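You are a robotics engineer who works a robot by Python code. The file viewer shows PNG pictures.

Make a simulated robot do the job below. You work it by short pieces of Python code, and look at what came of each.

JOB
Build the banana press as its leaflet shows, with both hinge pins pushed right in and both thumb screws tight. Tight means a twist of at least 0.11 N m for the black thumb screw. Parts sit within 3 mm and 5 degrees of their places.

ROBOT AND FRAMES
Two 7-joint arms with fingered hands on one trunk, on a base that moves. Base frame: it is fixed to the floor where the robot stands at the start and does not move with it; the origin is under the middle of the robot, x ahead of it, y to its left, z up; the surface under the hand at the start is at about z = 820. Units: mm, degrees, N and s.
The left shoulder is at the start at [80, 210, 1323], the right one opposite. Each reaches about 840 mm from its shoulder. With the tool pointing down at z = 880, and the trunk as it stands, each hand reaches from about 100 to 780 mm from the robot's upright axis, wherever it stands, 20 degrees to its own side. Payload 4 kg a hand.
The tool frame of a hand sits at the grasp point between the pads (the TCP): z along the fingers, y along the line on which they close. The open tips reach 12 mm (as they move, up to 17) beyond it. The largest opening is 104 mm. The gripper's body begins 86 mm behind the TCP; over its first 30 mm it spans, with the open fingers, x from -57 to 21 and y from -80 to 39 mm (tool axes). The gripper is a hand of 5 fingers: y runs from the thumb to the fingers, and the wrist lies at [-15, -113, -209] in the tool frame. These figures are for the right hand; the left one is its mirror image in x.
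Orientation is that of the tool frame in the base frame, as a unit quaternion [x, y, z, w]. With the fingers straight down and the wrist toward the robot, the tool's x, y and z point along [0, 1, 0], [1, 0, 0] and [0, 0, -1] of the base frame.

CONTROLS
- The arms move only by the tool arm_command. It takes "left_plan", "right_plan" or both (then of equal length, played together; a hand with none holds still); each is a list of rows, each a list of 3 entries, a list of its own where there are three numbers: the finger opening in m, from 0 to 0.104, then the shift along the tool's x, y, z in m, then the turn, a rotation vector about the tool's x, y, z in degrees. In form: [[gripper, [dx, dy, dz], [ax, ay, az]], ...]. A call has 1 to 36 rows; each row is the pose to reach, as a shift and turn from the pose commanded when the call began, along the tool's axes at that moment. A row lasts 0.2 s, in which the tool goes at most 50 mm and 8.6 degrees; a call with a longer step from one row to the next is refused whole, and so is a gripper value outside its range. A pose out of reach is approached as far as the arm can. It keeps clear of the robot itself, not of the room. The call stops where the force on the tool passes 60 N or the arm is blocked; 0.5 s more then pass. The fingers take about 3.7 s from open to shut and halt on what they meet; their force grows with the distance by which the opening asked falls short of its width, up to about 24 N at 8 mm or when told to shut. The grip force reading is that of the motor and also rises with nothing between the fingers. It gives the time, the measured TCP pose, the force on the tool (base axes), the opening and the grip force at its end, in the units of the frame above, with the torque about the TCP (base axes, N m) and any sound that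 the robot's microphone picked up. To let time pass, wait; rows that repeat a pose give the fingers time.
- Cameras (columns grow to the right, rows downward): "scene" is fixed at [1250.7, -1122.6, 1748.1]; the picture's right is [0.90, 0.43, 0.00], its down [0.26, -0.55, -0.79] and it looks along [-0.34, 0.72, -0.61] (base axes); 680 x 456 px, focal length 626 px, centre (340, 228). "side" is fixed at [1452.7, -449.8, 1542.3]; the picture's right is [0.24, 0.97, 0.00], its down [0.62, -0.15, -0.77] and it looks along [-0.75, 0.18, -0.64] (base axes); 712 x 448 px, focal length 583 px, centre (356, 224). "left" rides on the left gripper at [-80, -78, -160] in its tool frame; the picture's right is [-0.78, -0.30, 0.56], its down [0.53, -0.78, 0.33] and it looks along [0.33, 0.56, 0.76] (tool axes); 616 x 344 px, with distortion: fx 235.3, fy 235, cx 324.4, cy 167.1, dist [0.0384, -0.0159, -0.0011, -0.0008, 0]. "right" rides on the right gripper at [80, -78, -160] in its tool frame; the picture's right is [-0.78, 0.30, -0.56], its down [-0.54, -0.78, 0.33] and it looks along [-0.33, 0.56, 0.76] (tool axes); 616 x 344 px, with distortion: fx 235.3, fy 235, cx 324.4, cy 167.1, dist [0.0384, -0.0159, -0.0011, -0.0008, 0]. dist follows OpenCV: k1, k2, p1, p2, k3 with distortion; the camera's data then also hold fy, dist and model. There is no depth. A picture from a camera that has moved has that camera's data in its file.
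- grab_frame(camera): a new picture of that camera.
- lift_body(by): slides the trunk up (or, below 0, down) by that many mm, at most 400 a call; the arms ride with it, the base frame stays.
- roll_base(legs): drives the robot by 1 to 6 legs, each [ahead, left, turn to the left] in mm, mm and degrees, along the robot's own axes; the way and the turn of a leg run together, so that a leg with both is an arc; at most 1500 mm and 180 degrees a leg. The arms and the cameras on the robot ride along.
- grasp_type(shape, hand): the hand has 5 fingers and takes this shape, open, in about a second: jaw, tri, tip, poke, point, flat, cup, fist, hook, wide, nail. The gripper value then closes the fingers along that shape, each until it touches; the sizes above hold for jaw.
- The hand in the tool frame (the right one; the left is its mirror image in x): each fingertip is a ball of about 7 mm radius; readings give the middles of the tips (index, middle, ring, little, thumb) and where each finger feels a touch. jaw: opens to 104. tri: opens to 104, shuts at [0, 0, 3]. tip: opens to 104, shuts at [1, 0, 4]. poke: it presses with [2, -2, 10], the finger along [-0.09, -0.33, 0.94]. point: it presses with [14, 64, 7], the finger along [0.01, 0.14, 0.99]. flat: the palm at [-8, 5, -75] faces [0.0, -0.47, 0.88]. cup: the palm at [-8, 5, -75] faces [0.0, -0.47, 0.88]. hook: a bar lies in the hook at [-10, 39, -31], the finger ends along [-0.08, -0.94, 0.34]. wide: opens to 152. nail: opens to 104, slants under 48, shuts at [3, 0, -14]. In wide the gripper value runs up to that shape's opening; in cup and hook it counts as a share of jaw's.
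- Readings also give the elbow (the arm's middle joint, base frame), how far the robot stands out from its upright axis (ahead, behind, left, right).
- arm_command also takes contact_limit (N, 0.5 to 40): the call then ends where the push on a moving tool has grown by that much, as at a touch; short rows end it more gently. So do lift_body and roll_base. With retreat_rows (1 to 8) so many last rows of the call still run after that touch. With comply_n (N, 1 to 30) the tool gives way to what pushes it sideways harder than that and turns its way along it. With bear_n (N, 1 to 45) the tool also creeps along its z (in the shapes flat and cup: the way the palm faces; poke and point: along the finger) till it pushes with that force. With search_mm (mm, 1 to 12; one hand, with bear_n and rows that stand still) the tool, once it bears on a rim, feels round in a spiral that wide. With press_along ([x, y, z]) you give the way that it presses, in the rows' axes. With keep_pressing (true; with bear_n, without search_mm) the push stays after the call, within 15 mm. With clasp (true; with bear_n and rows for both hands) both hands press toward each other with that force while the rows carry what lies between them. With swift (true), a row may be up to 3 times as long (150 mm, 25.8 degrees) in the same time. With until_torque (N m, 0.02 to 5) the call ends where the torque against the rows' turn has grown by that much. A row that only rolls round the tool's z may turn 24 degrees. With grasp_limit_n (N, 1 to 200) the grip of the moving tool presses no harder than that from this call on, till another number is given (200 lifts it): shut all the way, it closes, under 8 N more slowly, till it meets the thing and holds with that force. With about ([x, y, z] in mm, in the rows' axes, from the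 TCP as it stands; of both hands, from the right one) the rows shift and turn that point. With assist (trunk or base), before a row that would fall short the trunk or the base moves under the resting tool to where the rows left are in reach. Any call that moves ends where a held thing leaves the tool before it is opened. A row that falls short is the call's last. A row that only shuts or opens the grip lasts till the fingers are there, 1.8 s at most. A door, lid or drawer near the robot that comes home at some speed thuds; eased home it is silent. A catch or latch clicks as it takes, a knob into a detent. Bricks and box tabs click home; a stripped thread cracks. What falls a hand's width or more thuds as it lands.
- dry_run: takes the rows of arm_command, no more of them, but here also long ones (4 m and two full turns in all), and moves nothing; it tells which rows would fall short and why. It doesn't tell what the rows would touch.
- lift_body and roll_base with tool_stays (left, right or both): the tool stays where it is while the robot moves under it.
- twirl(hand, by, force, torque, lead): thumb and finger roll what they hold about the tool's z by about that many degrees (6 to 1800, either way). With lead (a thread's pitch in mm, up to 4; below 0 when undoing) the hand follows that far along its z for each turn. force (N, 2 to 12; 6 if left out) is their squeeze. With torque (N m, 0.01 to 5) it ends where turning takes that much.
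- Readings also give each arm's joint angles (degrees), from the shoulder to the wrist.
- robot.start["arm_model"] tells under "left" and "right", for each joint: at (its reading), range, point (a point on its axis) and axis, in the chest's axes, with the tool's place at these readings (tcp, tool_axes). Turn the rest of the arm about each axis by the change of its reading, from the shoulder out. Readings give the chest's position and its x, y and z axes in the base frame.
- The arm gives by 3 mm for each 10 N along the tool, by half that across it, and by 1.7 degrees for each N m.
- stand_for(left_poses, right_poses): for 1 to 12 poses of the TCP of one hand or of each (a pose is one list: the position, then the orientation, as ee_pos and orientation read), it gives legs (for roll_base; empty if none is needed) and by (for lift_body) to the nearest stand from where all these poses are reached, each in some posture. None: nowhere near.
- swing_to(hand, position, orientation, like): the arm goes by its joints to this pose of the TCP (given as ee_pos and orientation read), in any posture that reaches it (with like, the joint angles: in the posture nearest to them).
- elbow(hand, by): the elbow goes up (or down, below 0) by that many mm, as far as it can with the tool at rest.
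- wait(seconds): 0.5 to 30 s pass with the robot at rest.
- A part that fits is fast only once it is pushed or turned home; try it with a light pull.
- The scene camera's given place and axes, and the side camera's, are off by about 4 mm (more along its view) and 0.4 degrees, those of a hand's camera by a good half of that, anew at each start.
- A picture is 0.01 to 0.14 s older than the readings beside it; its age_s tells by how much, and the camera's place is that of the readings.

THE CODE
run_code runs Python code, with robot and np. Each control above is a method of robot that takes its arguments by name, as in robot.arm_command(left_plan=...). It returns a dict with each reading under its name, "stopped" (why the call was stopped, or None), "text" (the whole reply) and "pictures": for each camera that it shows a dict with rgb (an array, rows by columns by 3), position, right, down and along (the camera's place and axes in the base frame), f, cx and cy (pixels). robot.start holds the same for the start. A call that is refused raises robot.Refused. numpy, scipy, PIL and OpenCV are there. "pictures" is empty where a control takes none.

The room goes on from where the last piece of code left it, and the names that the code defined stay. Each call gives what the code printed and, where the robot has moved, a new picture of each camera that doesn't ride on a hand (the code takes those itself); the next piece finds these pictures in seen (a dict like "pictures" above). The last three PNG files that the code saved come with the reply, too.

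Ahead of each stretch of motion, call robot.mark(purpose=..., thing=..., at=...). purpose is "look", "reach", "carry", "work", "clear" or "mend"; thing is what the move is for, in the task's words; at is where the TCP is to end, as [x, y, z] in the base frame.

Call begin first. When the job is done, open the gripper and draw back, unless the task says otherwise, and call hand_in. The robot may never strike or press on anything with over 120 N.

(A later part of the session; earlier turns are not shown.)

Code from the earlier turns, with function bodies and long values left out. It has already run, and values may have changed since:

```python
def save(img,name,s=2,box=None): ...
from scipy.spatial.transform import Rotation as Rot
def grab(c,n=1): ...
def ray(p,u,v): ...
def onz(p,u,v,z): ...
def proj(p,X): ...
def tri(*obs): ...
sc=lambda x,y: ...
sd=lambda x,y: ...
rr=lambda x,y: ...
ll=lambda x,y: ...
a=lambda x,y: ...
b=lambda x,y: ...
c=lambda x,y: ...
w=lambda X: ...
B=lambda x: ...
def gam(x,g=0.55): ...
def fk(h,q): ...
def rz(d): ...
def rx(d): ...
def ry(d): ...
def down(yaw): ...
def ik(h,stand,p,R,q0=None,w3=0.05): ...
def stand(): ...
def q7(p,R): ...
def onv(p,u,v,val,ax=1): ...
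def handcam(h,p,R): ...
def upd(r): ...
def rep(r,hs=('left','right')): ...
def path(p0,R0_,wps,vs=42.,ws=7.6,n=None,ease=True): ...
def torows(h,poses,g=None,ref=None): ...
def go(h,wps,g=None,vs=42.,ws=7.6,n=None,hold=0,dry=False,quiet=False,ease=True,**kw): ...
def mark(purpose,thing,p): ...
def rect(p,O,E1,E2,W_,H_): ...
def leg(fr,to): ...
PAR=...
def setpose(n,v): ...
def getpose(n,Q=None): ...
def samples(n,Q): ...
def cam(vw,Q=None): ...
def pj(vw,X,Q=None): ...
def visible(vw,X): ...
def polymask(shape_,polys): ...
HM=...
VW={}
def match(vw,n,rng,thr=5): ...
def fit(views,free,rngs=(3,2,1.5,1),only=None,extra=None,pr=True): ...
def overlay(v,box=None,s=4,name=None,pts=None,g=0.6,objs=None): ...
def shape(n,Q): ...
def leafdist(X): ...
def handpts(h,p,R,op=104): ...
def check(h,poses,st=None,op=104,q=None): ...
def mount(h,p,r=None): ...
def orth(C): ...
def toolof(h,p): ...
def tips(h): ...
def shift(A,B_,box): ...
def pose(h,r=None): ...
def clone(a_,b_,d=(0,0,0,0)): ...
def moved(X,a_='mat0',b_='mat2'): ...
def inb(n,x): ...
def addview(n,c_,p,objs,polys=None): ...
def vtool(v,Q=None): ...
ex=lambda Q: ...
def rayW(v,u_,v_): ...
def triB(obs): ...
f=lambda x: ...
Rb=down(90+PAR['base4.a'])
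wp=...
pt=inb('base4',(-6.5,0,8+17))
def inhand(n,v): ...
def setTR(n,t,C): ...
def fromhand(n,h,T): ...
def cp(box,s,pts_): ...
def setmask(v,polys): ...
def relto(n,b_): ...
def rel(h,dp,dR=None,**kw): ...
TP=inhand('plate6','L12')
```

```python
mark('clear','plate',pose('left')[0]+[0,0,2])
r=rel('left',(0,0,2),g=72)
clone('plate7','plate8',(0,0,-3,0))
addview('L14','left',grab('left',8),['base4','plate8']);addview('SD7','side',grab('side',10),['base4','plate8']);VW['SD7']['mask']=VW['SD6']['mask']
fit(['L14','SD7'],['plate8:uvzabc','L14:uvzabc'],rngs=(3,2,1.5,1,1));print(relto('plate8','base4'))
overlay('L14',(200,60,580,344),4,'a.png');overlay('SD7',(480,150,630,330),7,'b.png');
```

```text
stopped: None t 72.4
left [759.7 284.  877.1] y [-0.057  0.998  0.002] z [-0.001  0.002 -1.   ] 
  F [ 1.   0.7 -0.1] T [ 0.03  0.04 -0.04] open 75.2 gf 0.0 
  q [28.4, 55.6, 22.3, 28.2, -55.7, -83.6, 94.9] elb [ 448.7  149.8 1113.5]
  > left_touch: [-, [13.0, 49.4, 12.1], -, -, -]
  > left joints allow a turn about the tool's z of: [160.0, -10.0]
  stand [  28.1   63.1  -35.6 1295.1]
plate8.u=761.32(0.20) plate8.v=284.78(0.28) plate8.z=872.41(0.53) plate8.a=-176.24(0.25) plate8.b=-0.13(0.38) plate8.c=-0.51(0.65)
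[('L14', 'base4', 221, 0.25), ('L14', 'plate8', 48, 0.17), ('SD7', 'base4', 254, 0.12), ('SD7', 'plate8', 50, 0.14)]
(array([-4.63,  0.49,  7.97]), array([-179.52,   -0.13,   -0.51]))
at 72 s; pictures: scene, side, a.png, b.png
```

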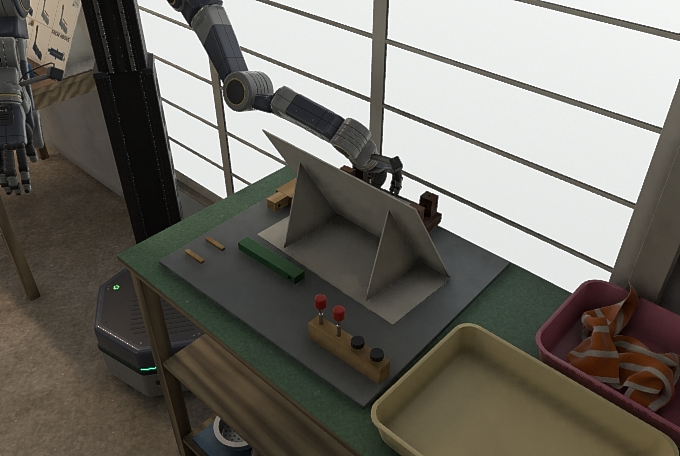

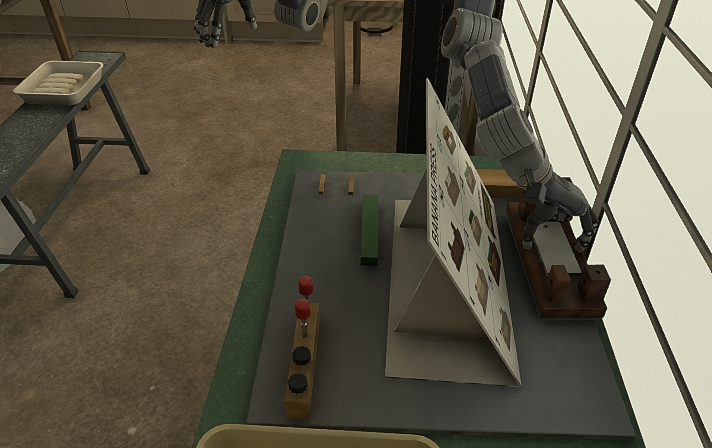

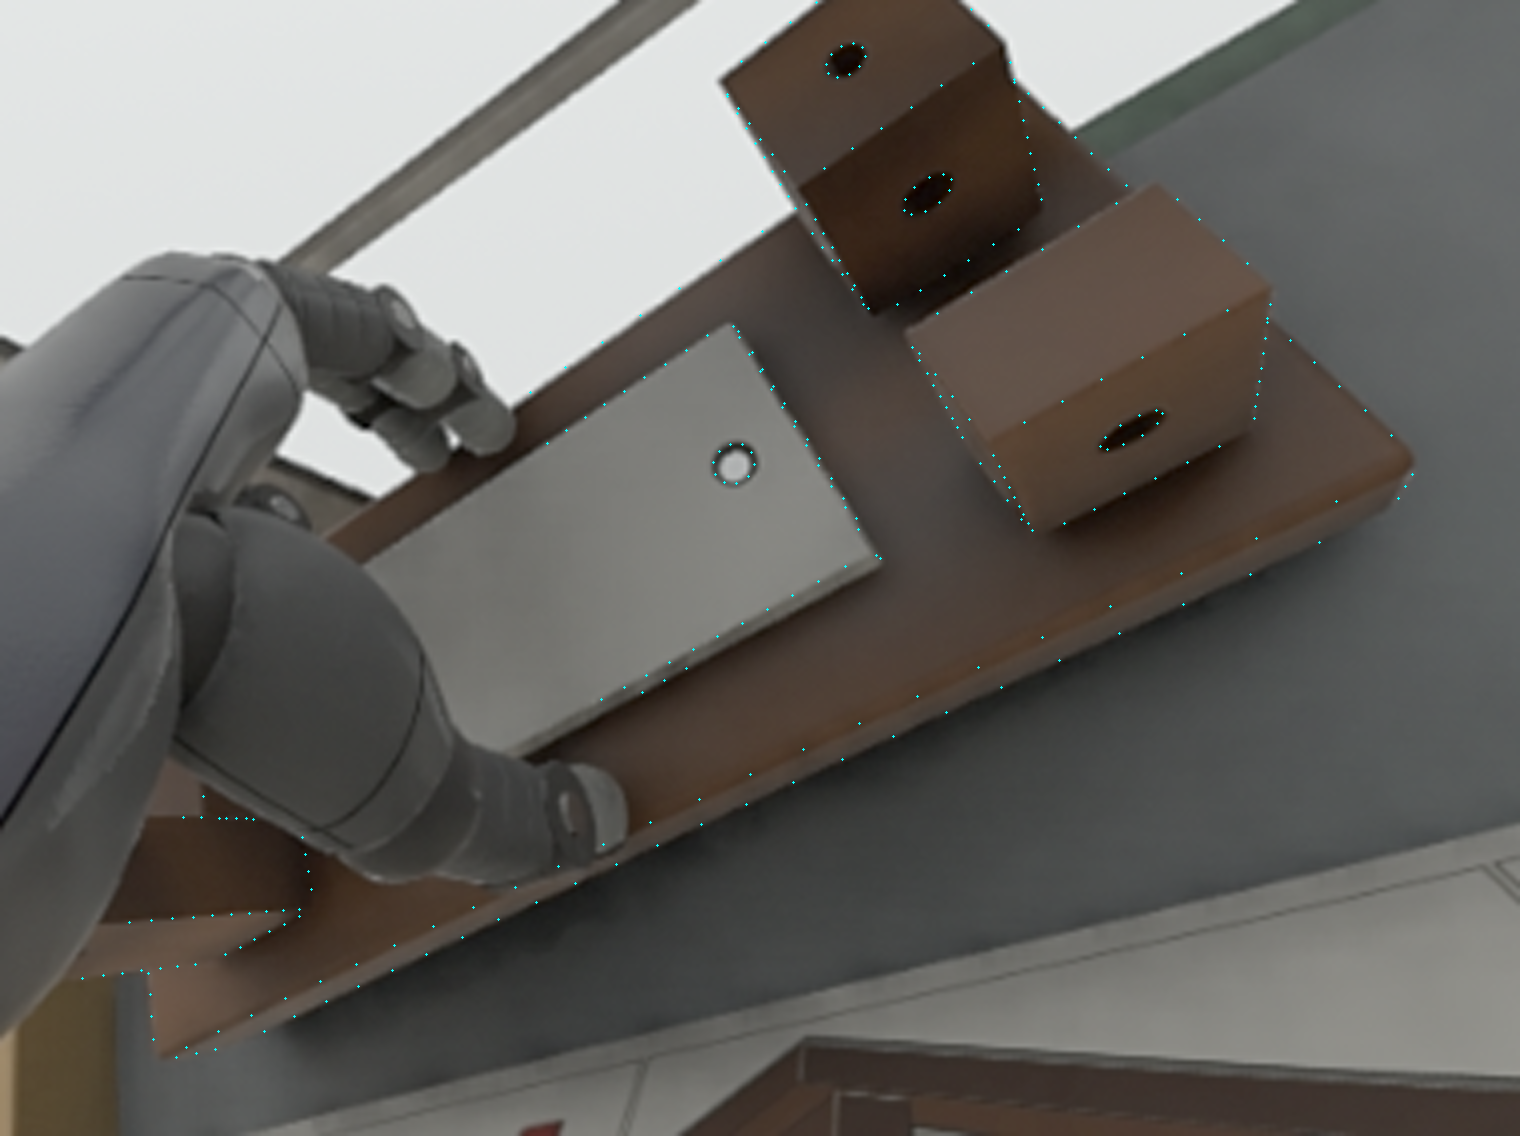

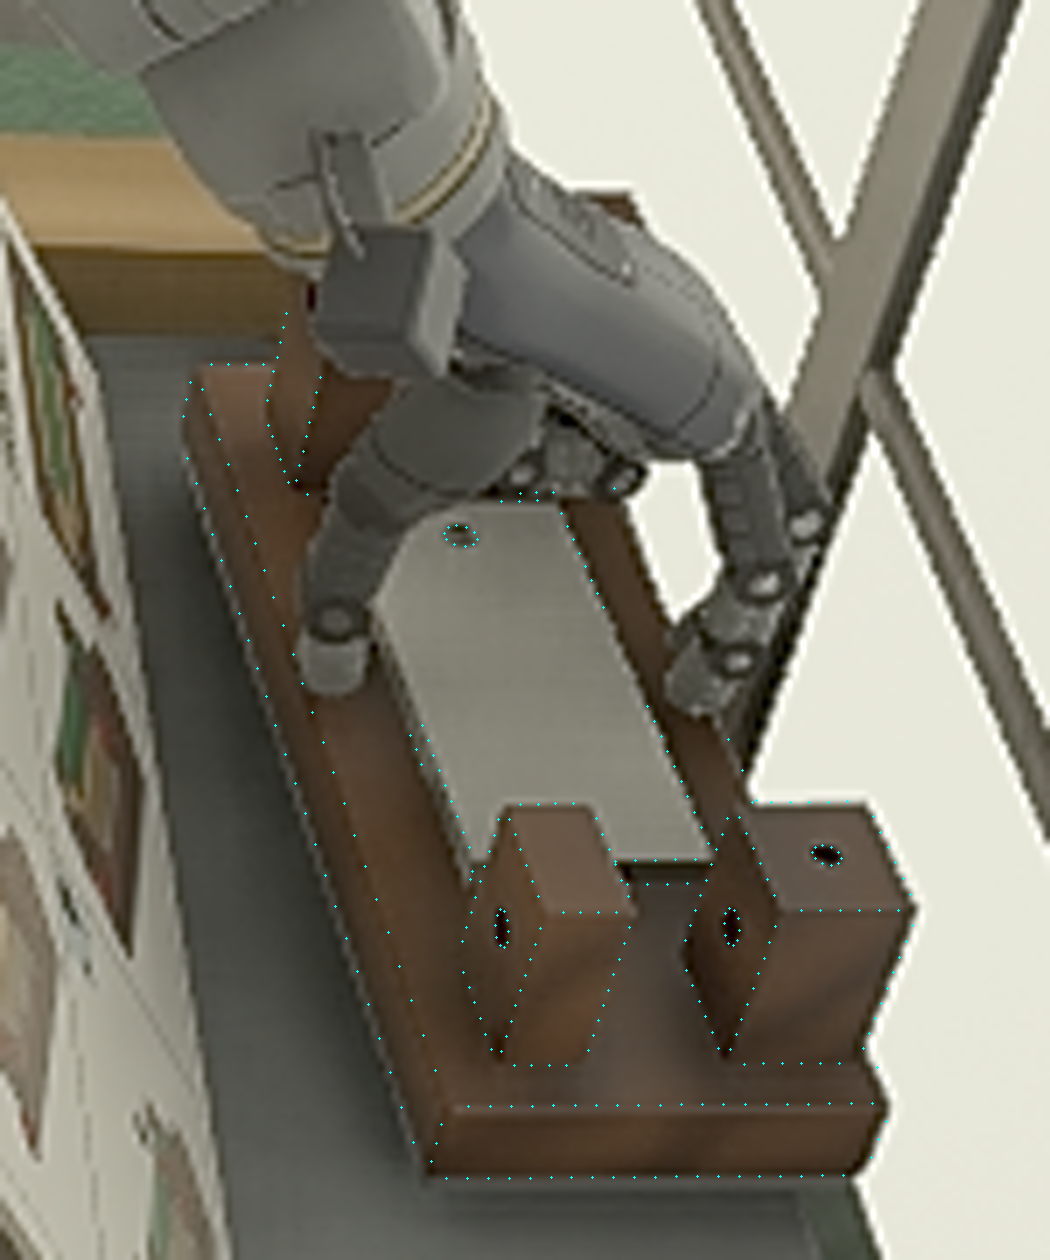

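```python
pj_=inb('jaw4',(-103,0,19));Rj=down(PAR['jaw4.a']+90);print(pj_)
p,R=pose('left')
wp=[(p+[-3,0,70],Rb),((690,272,968),down(62)),((585,240,955),down(15)),(pj_+[2,2,62],Rj),(pj_+[0,0,32],Rj)]
q=check('left',path(*pose('left'),wp)+[(pj_,Rj)],op=68)
mark('reach','wooden jaw',pj_)
r=go('left',wp,g=68)
addview('L15','left',grab('left',6),['base4','jaw4','mat4','plate8']);fit(['L15'],['L15:uvzabc']);print(vtool('L15')[0]);overlay('L15',None,2.6,'a.png');
```

```text
[546.48863684 222.05543639 850.09977698]
[760. 284. 895.] [ 28.  56.  20.  30. -53. -86.  94.] 0.0 elb [ 451.  150. 1112.] leaf hand/arm 56.0 56.0 maxv 345.0 minz 884.0 1050.0
[759. 284. 927.] [ 28.  56.  17.  36. -51. -91.  90.] 0.0 elb [ 451.  150. 1112.] leaf hand/arm 71.0 64.0 maxv 345.0 minz 916.0 1050.0
[754. 284. 951.] [ 28.  54.  15.  44. -49. -94.  83.] 0.0 elb [ 444.  152. 1103.] leaf hand/arm 84.0 69.0 maxv 344.0 minz 940.0 1041.0
[742. 282. 959.] [ 28.  49.  12.  55. -46. -94.  74.] 0.0 elb [ 425.  154. 1082.] leaf hand/arm 87.0 69.0 maxv 345.0 minz 948.0 1020.0
[725. 279. 964.] [ 28.  43.  10.  66. -43. -95.  66.] 0.0 elb [ 403.  159. 1062.] leaf hand/arm 87.0 77.0 maxv 346.0 minz 953.0 1000.0
[706. 275. 967.] [ 29.  37.   8.  75. -39. -95.  58.] 0.0 elb [ 380.  164. 1044.] leaf hand/arm 86.0 82.0 maxv 346.0 minz 956.0 982.0
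[688. 272. 968.] [ 30.  32.   7.  83. -35. -94.  51.] 0.0 elb [ 358.  170. 1031.] leaf hand/arm 84.0 94.0 maxv 345.0 minz 957.0 969.0
[673. 268. 968.] [ 31.  28.   6.  90. -31. -92.  45.] 0.0 elb [ 337.  175. 1021.] leaf hand/arm 80.0 103.0 maxv 343.0 minz 957.0 959.0
[657. 264. 967.] [ 32.  23.   5.  96. -27. -91.  38.] 0.0 elb [ 317.  179. 1012.] leaf hand/arm 74.0 116.0 maxv 340.0 minz 956.0 950.0
[642. 259. 965.] [ 34.  19.   4. 101. -23. -89.  31.] 0.0 elb [ 296.  183. 1006.] leaf hand/arm 68.0 131.0 maxv 335.0 minz 954.0 944.0
[626. 254. 963.] [ 36.  15.   4. 106. -18. -87.  24.] 0.0 elb [ 276.  186. 1001.] leaf hand/arm 63.0 148.0 maxv 329.0 minz 952.0 939.0
[610. 249. 960.] [ 38.  11.   4. 110. -12. -86.  17.] 0.0 elb [256. 187. 997.] leaf hand/arm 62.0 164.0 maxv 321.0 minz 949.0 935.0
[593. 243. 957.] [ 40.   7.   4. 113.  -7. -84.   9.] 0.0 elb [235. 187. 995.] leaf hand/arm 71.0 181.0 maxv 312.0 minz 946.0 933.0
[574. 236. 949.] [ 41.   3.   4. 116.  -1. -82.   1.] 0.0 elb [212. 185. 995.] leaf hand/arm 75.0 198.0 maxv 301.0 minz 938.0 933.0
[553. 227. 926.] [ 43.  -4.   5. 117.   5. -77.  -7.] 0.0 elb [178. 180. 997.] leaf hand/arm 50.0 211.0 maxv 289.0 minz 915.0 935.0
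[547. 223. 900.] [ 43.  -7.   5. 114.   8. -71. -12.] 0.0 elb [ 160.  177. 1000.] leaf hand/arm 32.0 212.0 maxv 287.0 minz 889.0 938.0
[546. 222. 882.] [ 43.  -9.   4. 112.   8. -67. -12.] 0.0 elb [ 152.  176. 1002.] leaf hand/arm 23.0 210.0 maxv 286.0 minz 871.0 940.0
[546. 222. 850.] [ 44. -10.   4. 107.   9. -61. -13.] 0.0 elb [ 144.  175. 1004.] leaf hand/arm 9.0 204.0 maxv 286.0 minz 839.0 942.0
stopped: None t 76.9
left [545.9 221.2 882.1] y [ 1.     0.012 -0.002] z [-0.002 -0.006 -1.   ] 
  F [ 0.1 -0.1  0.2] T [-0.01 -0.01  0.01] open 68.7 gf 0.0 
  q [23.5, -9.1, 22.8, 112.2, 9.8, -67.2, -9.3] elb [ 148.9  191.  1003.6]
  > left joints allow a turn about the tool's z of: [80.0, -100.0]
  stand [  28.1   63.1  -35.6 1296. ]

[('L15', 'base4', 249, 0.22), ('L15', 'jaw4', 120, 0.22), ('L15', 'mat4', 21, 0.53), ('L15', 'plate8', 64, 0.24)]
[545.88033713 220.60093504 883.02748804]
at 77 s; pictures: scene, side, a.png
```

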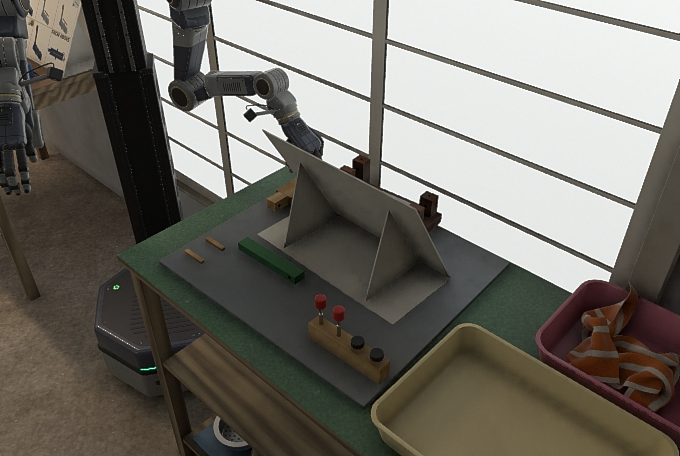

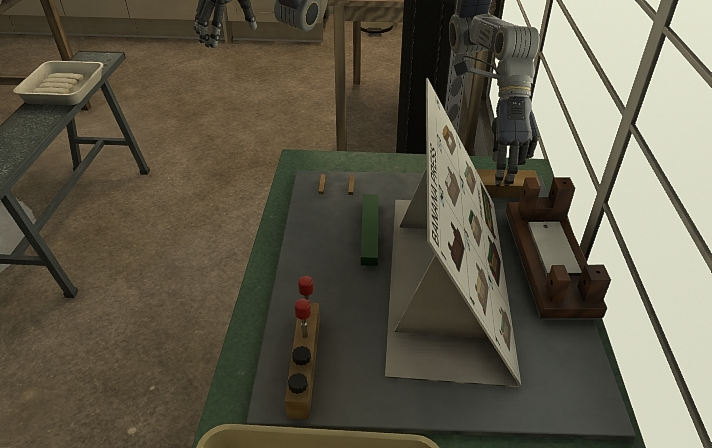

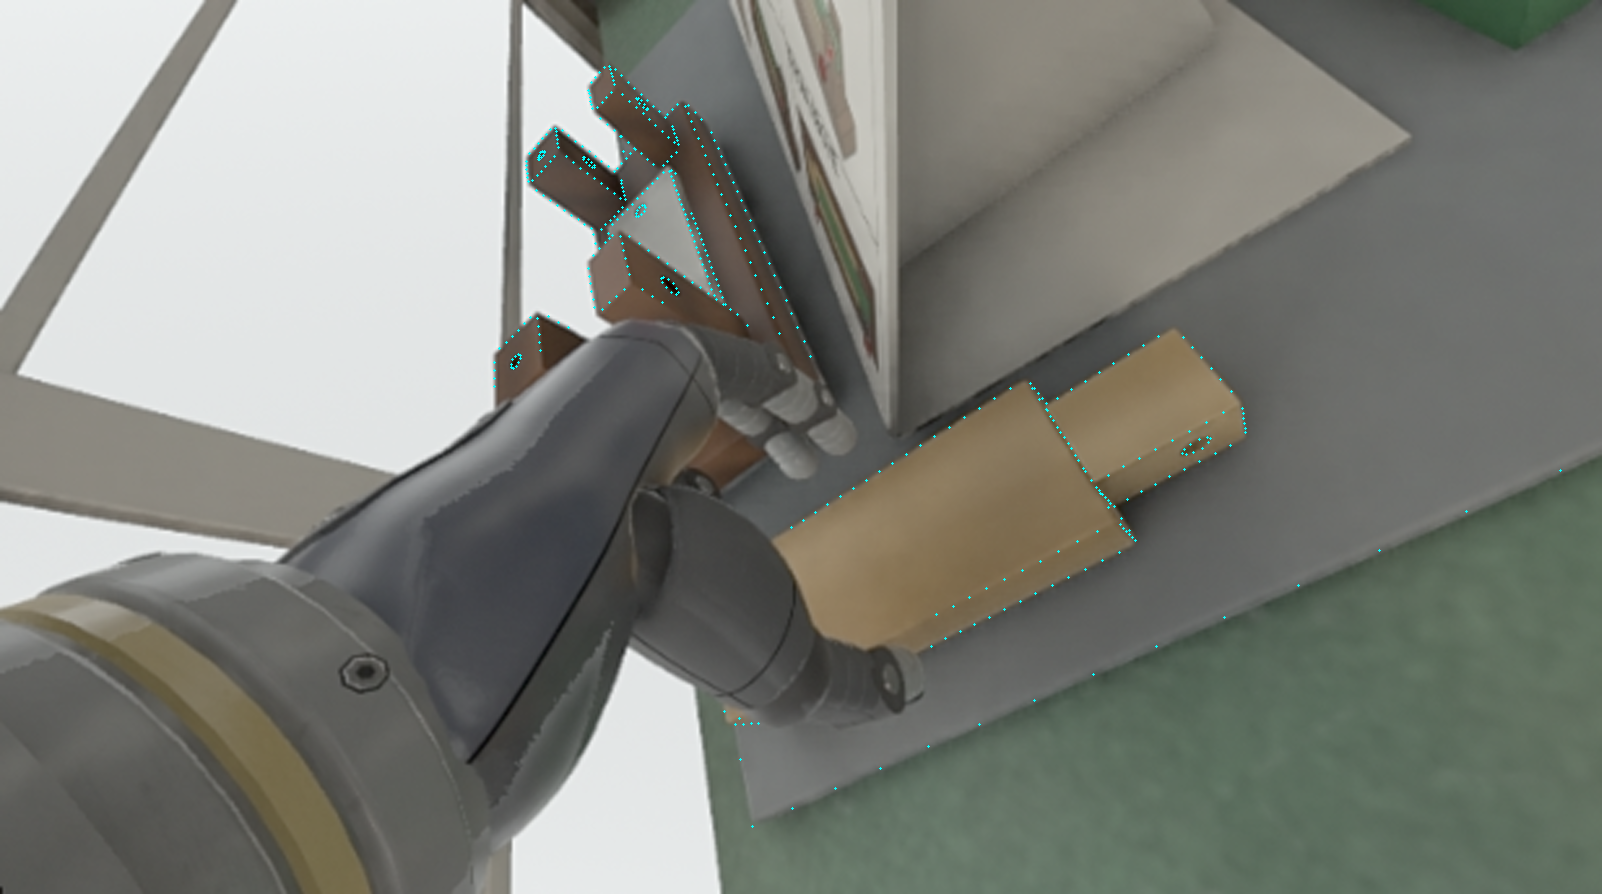

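```python
r=go('left',[(pj_+[0,0,0.5],Rj)],vs=10,contact_limit=4)
if not r['stopped']:
    r=go('left',[pose('left')],g=40,grasp_limit_n=200)
clone('jaw4','jaw5');addview('L16','left',grab('left',6),['base4','jaw5','plate8']);fit(['L16'],['L16:uvzabc','jaw5:uva']);TJ=inhand('jaw5','L16');print(TJ);overlay('L16',None,2.6,'a.png');
def toolfor(T,t,C):
    R=C@T[1].T;return np.array(t)-R@T[0],R
tb,Cb=getpose('base4')
pa,Ra=toolfor(TJ,inb('base4',(105,0,50)),Cb);print(pa,Ra)
p,R=pose('left')
wp=[(p+[0,3,35],None),((548,277,965),down(3)),((615,284,978),down(35)),((700,285,978),down(72)),(pa+[0,0,40],Ra),(pa,Ra)]
for p_,R_ in path(p,R,wp):
    setTR('jaw9',p_+R_@TJ[0],R_@TJ[1]);X=samples('jaw9',PAR)[0];Xb=(X-tb)@Cb
    print(p_.round(),leafdist(X).min().round(),X[:,1].max().round(),Xb[:,0].min().round(1),Xb[:,2].min().round(1))
go('left',wp,dry=True)
```

```text
stopped: None t 78.6
left [546.9 223.4 852.8] y [1.    0.004 0.005] z [ 0.005  0.    -1.   ] 
  F [-0.5 -0.1 -1. ] T [-0.01 -0.01  0.01] open 68.7 gf 0.0 
  q [23.3, -11.0, 22.4, 107.4, 10.5, -60.4, -10.3] elb [ 136.2  194.1 1004.4]
  > left joints allow a turn about the tool's z of: [100.0, -210.0]
  stand [  28.1   63.1  -35.6 1296. ]
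stopped: None t 79.9
left [546.8 223.2 852.9] y [1.    0.004 0.005] z [ 0.005  0.    -1.   ] 
  F [ 0.   0.3 -0.1] T [-0.03  0.    0.01] open 46.2 gf 22.6 
  q [23.3, -11.0, 22.4, 107.4, 10.5, -60.4, -10.3] elb [ 136.2  194.1 1004.4]
  > left_mean force: [-0.22, 0.2, -0.01]
  > left_touch: [[-8.3, 28.0, 3.8], [9.8, 28.5, 3.4], -, -, [0.7, -28.0, 3.3]]
  > right_mean force: [0.14, 0.06, 0.1]
  > left joints allow a turn about the tool's z of: [100.0, -210.0]
  stand [  28.1   63.1  -35.6 1296. ]
jaw5.u=548.16(0.36) jaw5.v=118.14(0.33) jaw5.a=-88.77(0.12)
[('L16', 'base4', 281, 0.22), ('L16', 'jaw5', 116, 0.13), ('L16', 'plate8', 62, 0.14)]
(array([-103.89029974,    1.6985049 ,   22.15933441]), array([[-0.99985892,  0.01663307, -0.00234321],
       [ 0.01662556,  0.9998567 ,  0.00319014],
       [ 0.00239593,  0.00315074, -0.99999217]]))
[767.01631262 284.56973689 936.34827198] [[-0.99917184 -0.04062927  0.00221167]
 [-0.0406219   0.9991692   0.0032827 ]
 [-0.00234321  0.00319014 -0.99999217]]
[547. 224. 871.] 20.0 303.0 -252.7 -15.6
[547. 231. 902.] 19.0 310.0 -251.8 15.6
[547. 253. 936.] 24.0 332.0 -249.0 49.2
[548. 277. 965.] 29.0 357.0 -247.2 78.7
[555. 280. 970.] 24.0 362.0 -249.6 83.9
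[570. 282. 974.] 25.0 365.0 -243.2 87.7
[590. 283. 977.] 33.0 366.0 -232.0 90.2
[609. 284. 978.] 40.0 364.0 -220.1 91.3
[625. 284. 978.] 48.0 362.0 -210.2 91.4
[641. 285. 978.] 57.0 358.0 -199.9 91.4
[656. 285. 978.] 67.0 352.0 -188.1 91.4
[673. 285. 978.] 78.0 346.0 -174.2 91.4
[691. 285. 978.] 89.0 338.0 -157.5 91.4
[714. 285. 978.] 96.0 330.0 -135.0 91.4
[745. 285. 978.] 104.0 320.0 -102.6 91.1
[766. 285. 977.] 104.0 314.0 -79.1 90.3
[767. 285. 954.] 91.0 317.0 -77.1 68.1
[767. 285. 936.] 82.0 317.0 -77.1 50.0
18 rows every row is in reach
left fingertips at the last pose, as now bent (base frame): [[832.0, 84.0, 931.0], [816.0, 88.0, 931.0], [791.0, 53.0, 996.0], [781.0, 55.0, 1002.0], [809.0, 23.0, 932.0]]
at 80 s; pictures: scene, side, a.png
```

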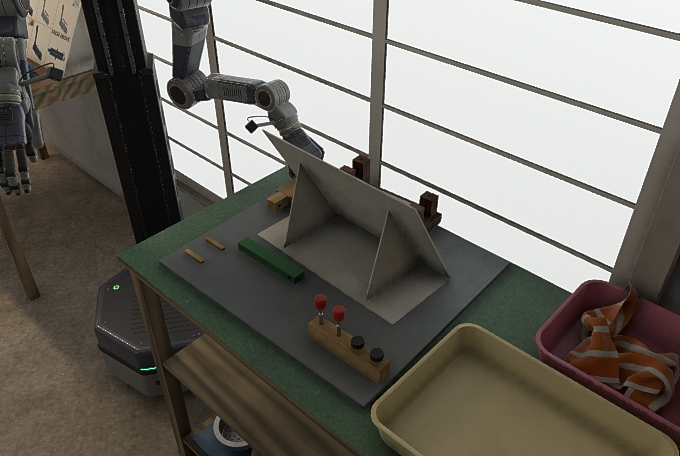

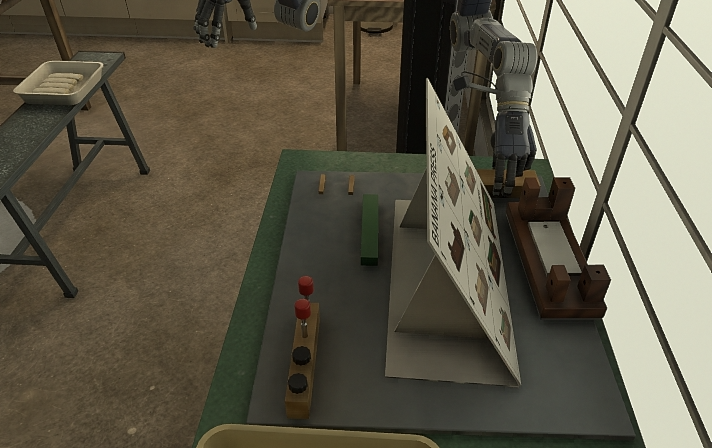

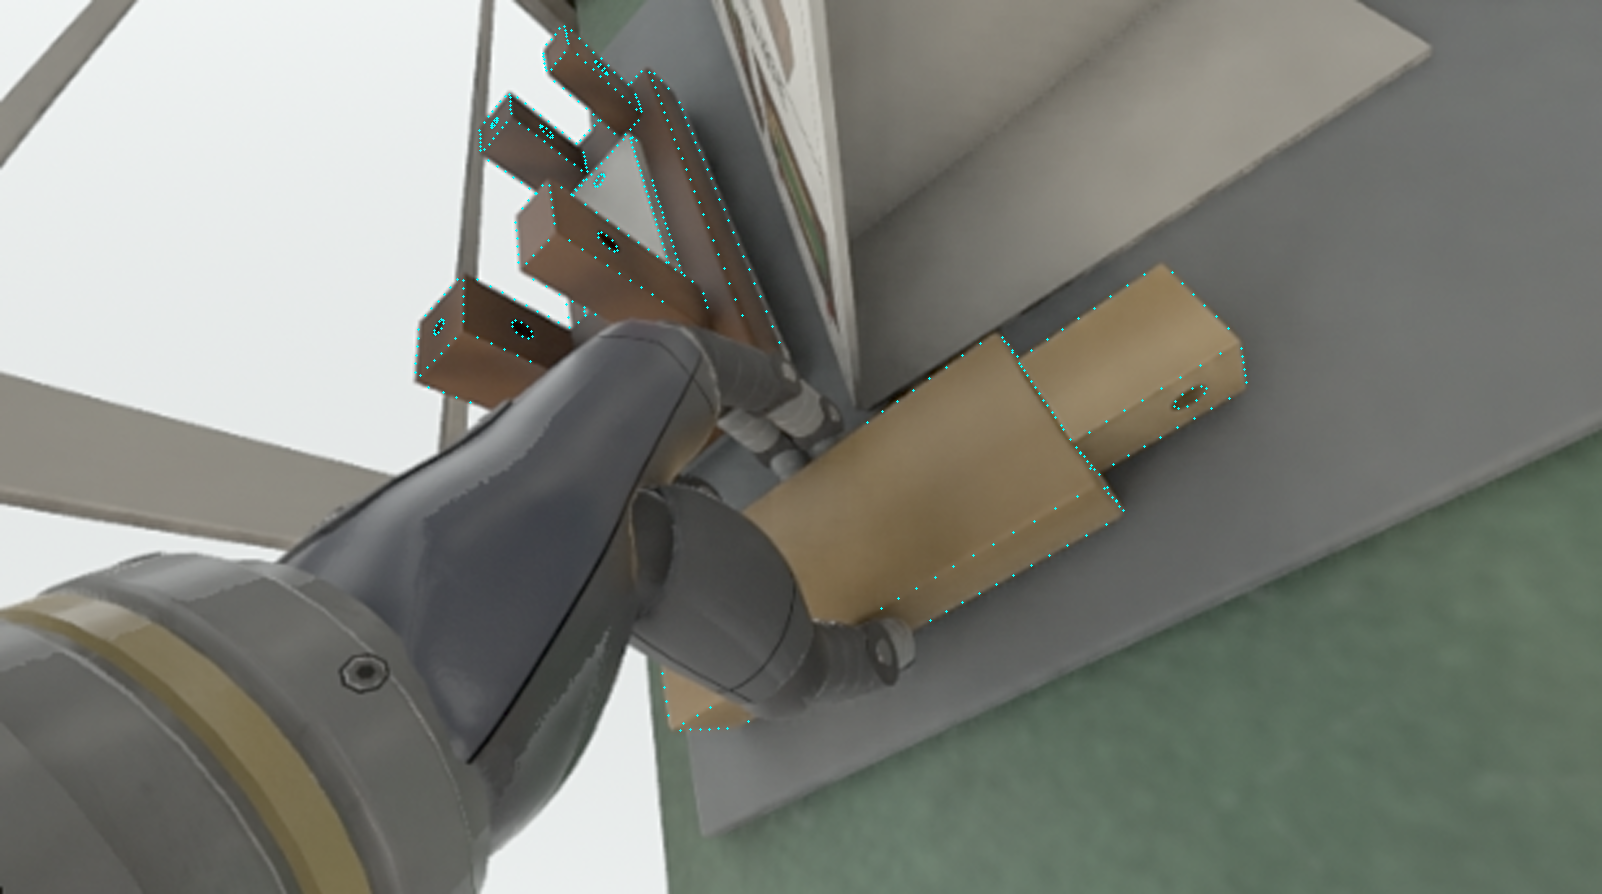

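```python
pa,Ra=toolfor(TJ,inb('base4',(106,0,53)),Cb);wp[-2]=(pa+[0,0,38],Ra);wp[-1]=(pa,Ra)
mark('carry','wooden jaw',toolfor(TJ,inb('base4',(100,0,8)),Cb)[0])
r=go('left',wp,vs=34)
def look_jaw(k):
    global TJ
    n=f'jaw{k}';fromhand(n,'left',TJ);o=['base4',n,'plate8']
    addview(f'L{k}','left',grab('left',8),o);vw=addview(f'SD{k}','side',grab('side',10),o)
    d=pj(vw,pose('left')[0])[0]-pj(vw,(759.6,284.3,890))[0]
    setmask(f'SD{k}',[cp((480+d[0],150+d[1]),7,[(200,0),(700,0),(830,480),(715,690),(625,620),(640,420),(590,470),(570,435),(440,470),(425,680),(340,670),(330,450),(370,380),(320,300),(290,230)])])
    fit([f'L{k}',f'SD{k}'],[n+':uvzabc',f'L{k}:uvzabc'],rngs=(3,2,1.5,1,1));print(relto(n,'base4'));TJ=inhand(n,f'L{k}')
    overlay(f'L{k}',(200,40,580,344),4,'a.png');overlay(f'SD{k}',(480,150,630,330),7,'b.png')
look_jaw(17)
```

```text
stopped: None t 84.3
left [768.2 285.4 937. ] y [-0.045  0.999  0.01 ] z [-0.004  0.01  -1.   ] 
  F [-0.6 -0.1 -2.7] T [-0.02  0.06 -0.01] open 46.6 gf 19.6 
  q [26.9, 58.8, 24.0, 34.4, -57.8, -89.5, 88.0] elb [ 455.6  137.6 1128.4]
  > left_touch: [[-8.8, 27.1, 4.2], [8.4, 27.3, 4.7], -, -, [-0.8, -29.0, 3.8]]
  > left joints allow a turn about the tool's z of: [170.0, -20.0]
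  stand [  28.1   63.1  -35.6 1296.6]
jaw17.u=872.52(0.16) jaw17.v=290.54(0.20) jaw17.z=912.43(0.31) jaw17.a=3.56(0.08) jaw17.b=1.51(0.19) jaw17.c=-0.48(0.41)
[('L17', 'base4', 184, 0.13), ('L17', 'jaw17', 130, 0.23), ('L17', 'plate8', 16, 0.25), ('SD17', 'base4', 281, 0.12), ('SD17', 'jaw17', 126, 0.23), ('SD17', 'plate8', 50, 0.12)]
(array([106.72,  -0.12,  48.  ]), array([ 0.28,  1.51, -0.48]))
at 84 s; pictures: scene, side, a.png, b.png
```

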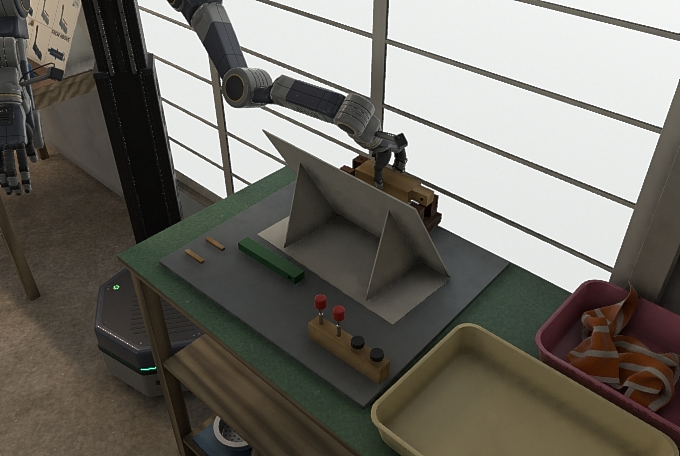

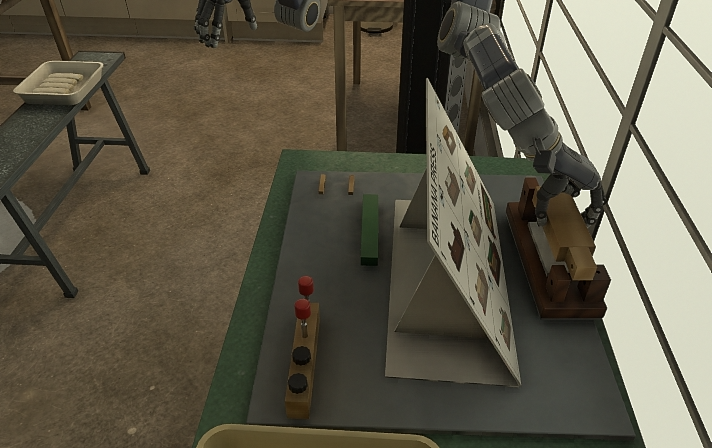

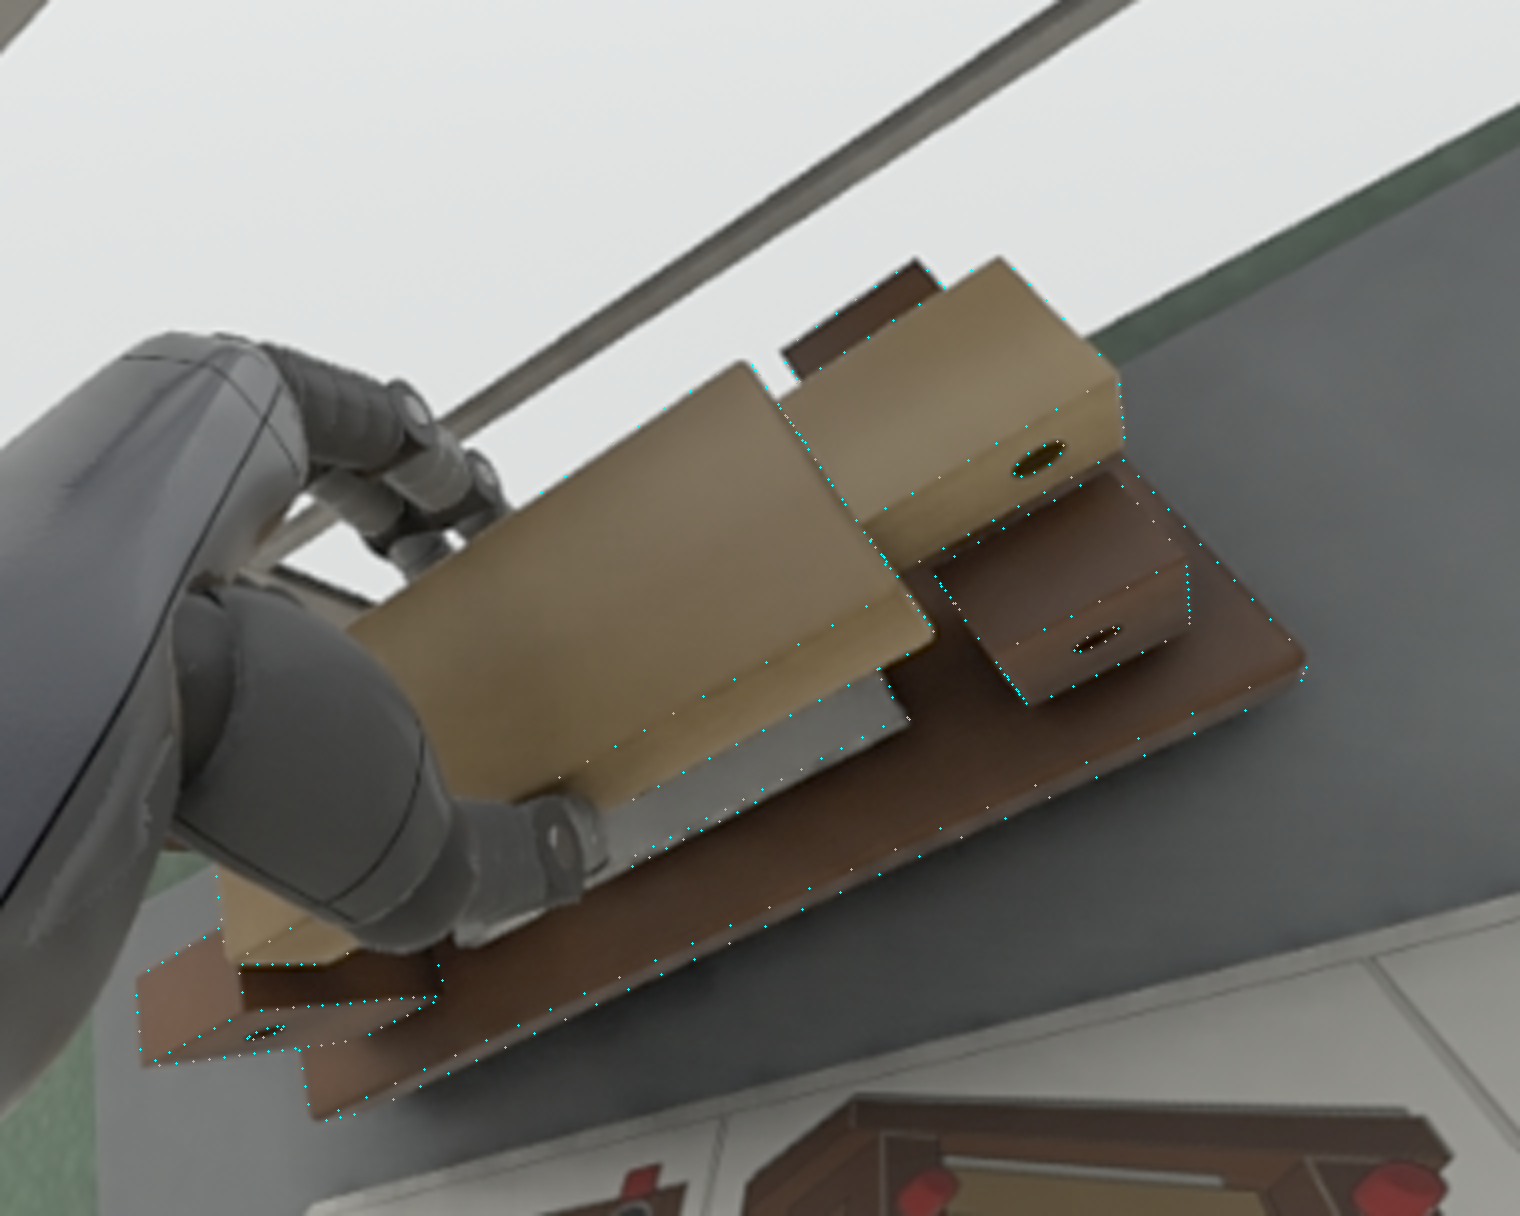

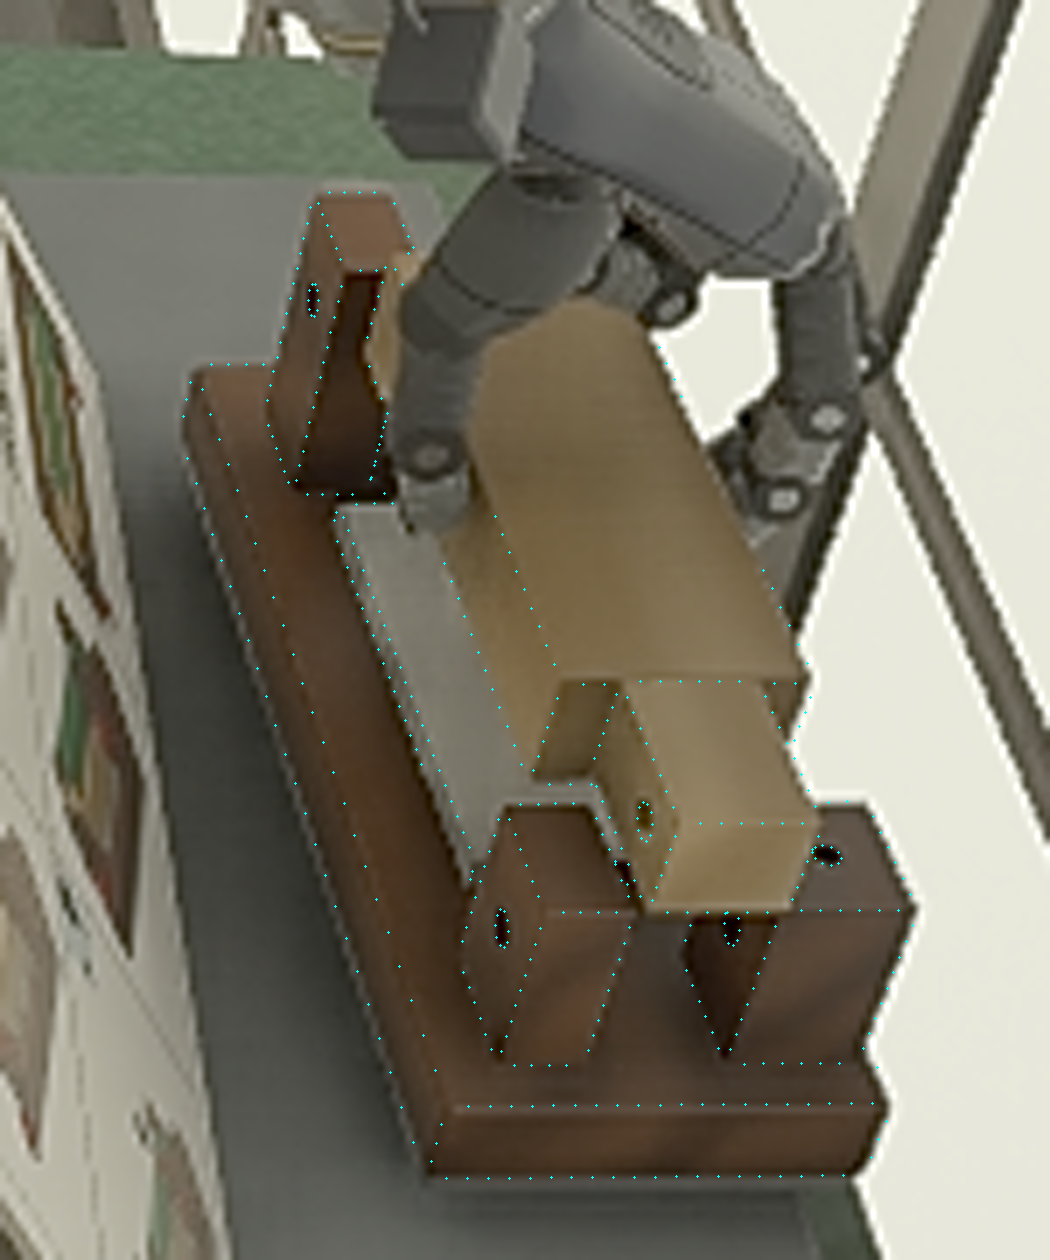

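```python
p,R=pose('left')
r=go('left',[(p+Cb@[-0.5,0.1,-12],R),(p+Cb@[-4,0.3,-38],Cb@ry(-1.4)@Cb.T@R)],vs=5,contact_limit=2.2)
look_jaw(18)
```

```text
stopped: None t 86.9
left [765.4 285.6 898.7] y [-0.042  0.999  0.006] z [ 0.02   0.007 -1.   ] 
  F [-0.3  0.3 -1.2] T [0.02 0.02 0.06] open 46.8 gf 20.6 
  q [27.3, 55.8, 24.0, 32.4, -57.0, -84.5, 91.9] elb [ 447.7  142.7 1110.7]
  > left_touch: [[-7.8, 26.8, 2.8], [8.4, 27.0, 4.1], -, -, [0.1, -29.3, 3.5]]
  > left joints allow a turn about the tool's z of: [160.0, -10.0]
  stand [  28.1   63.1  -35.6 1296.6]
jaw18.u=870.02(0.14) jaw18.v=289.90(0.26) jaw18.z=877.69(0.36) jaw18.a=3.46(0.13) jaw18.b=-0.47(0.19) jaw18.c=-1.06(0.49)
[('L18', 'base4', 200, 0.15), ('L18', 'jaw18', 82, 0.21), ('L18', 'plate8', 17, 0.12), ('SD18', 'base4', 255, 0.12), ('SD18', 'jaw18', 86, 0.24), ('SD18', 'plate8', 29, 0.12)]
(array([104.18,  -0.62,  13.26]), array([ 0.18, -0.47, -1.06]))
at 87 s; pictures: scene, side, a.png, b.png
```

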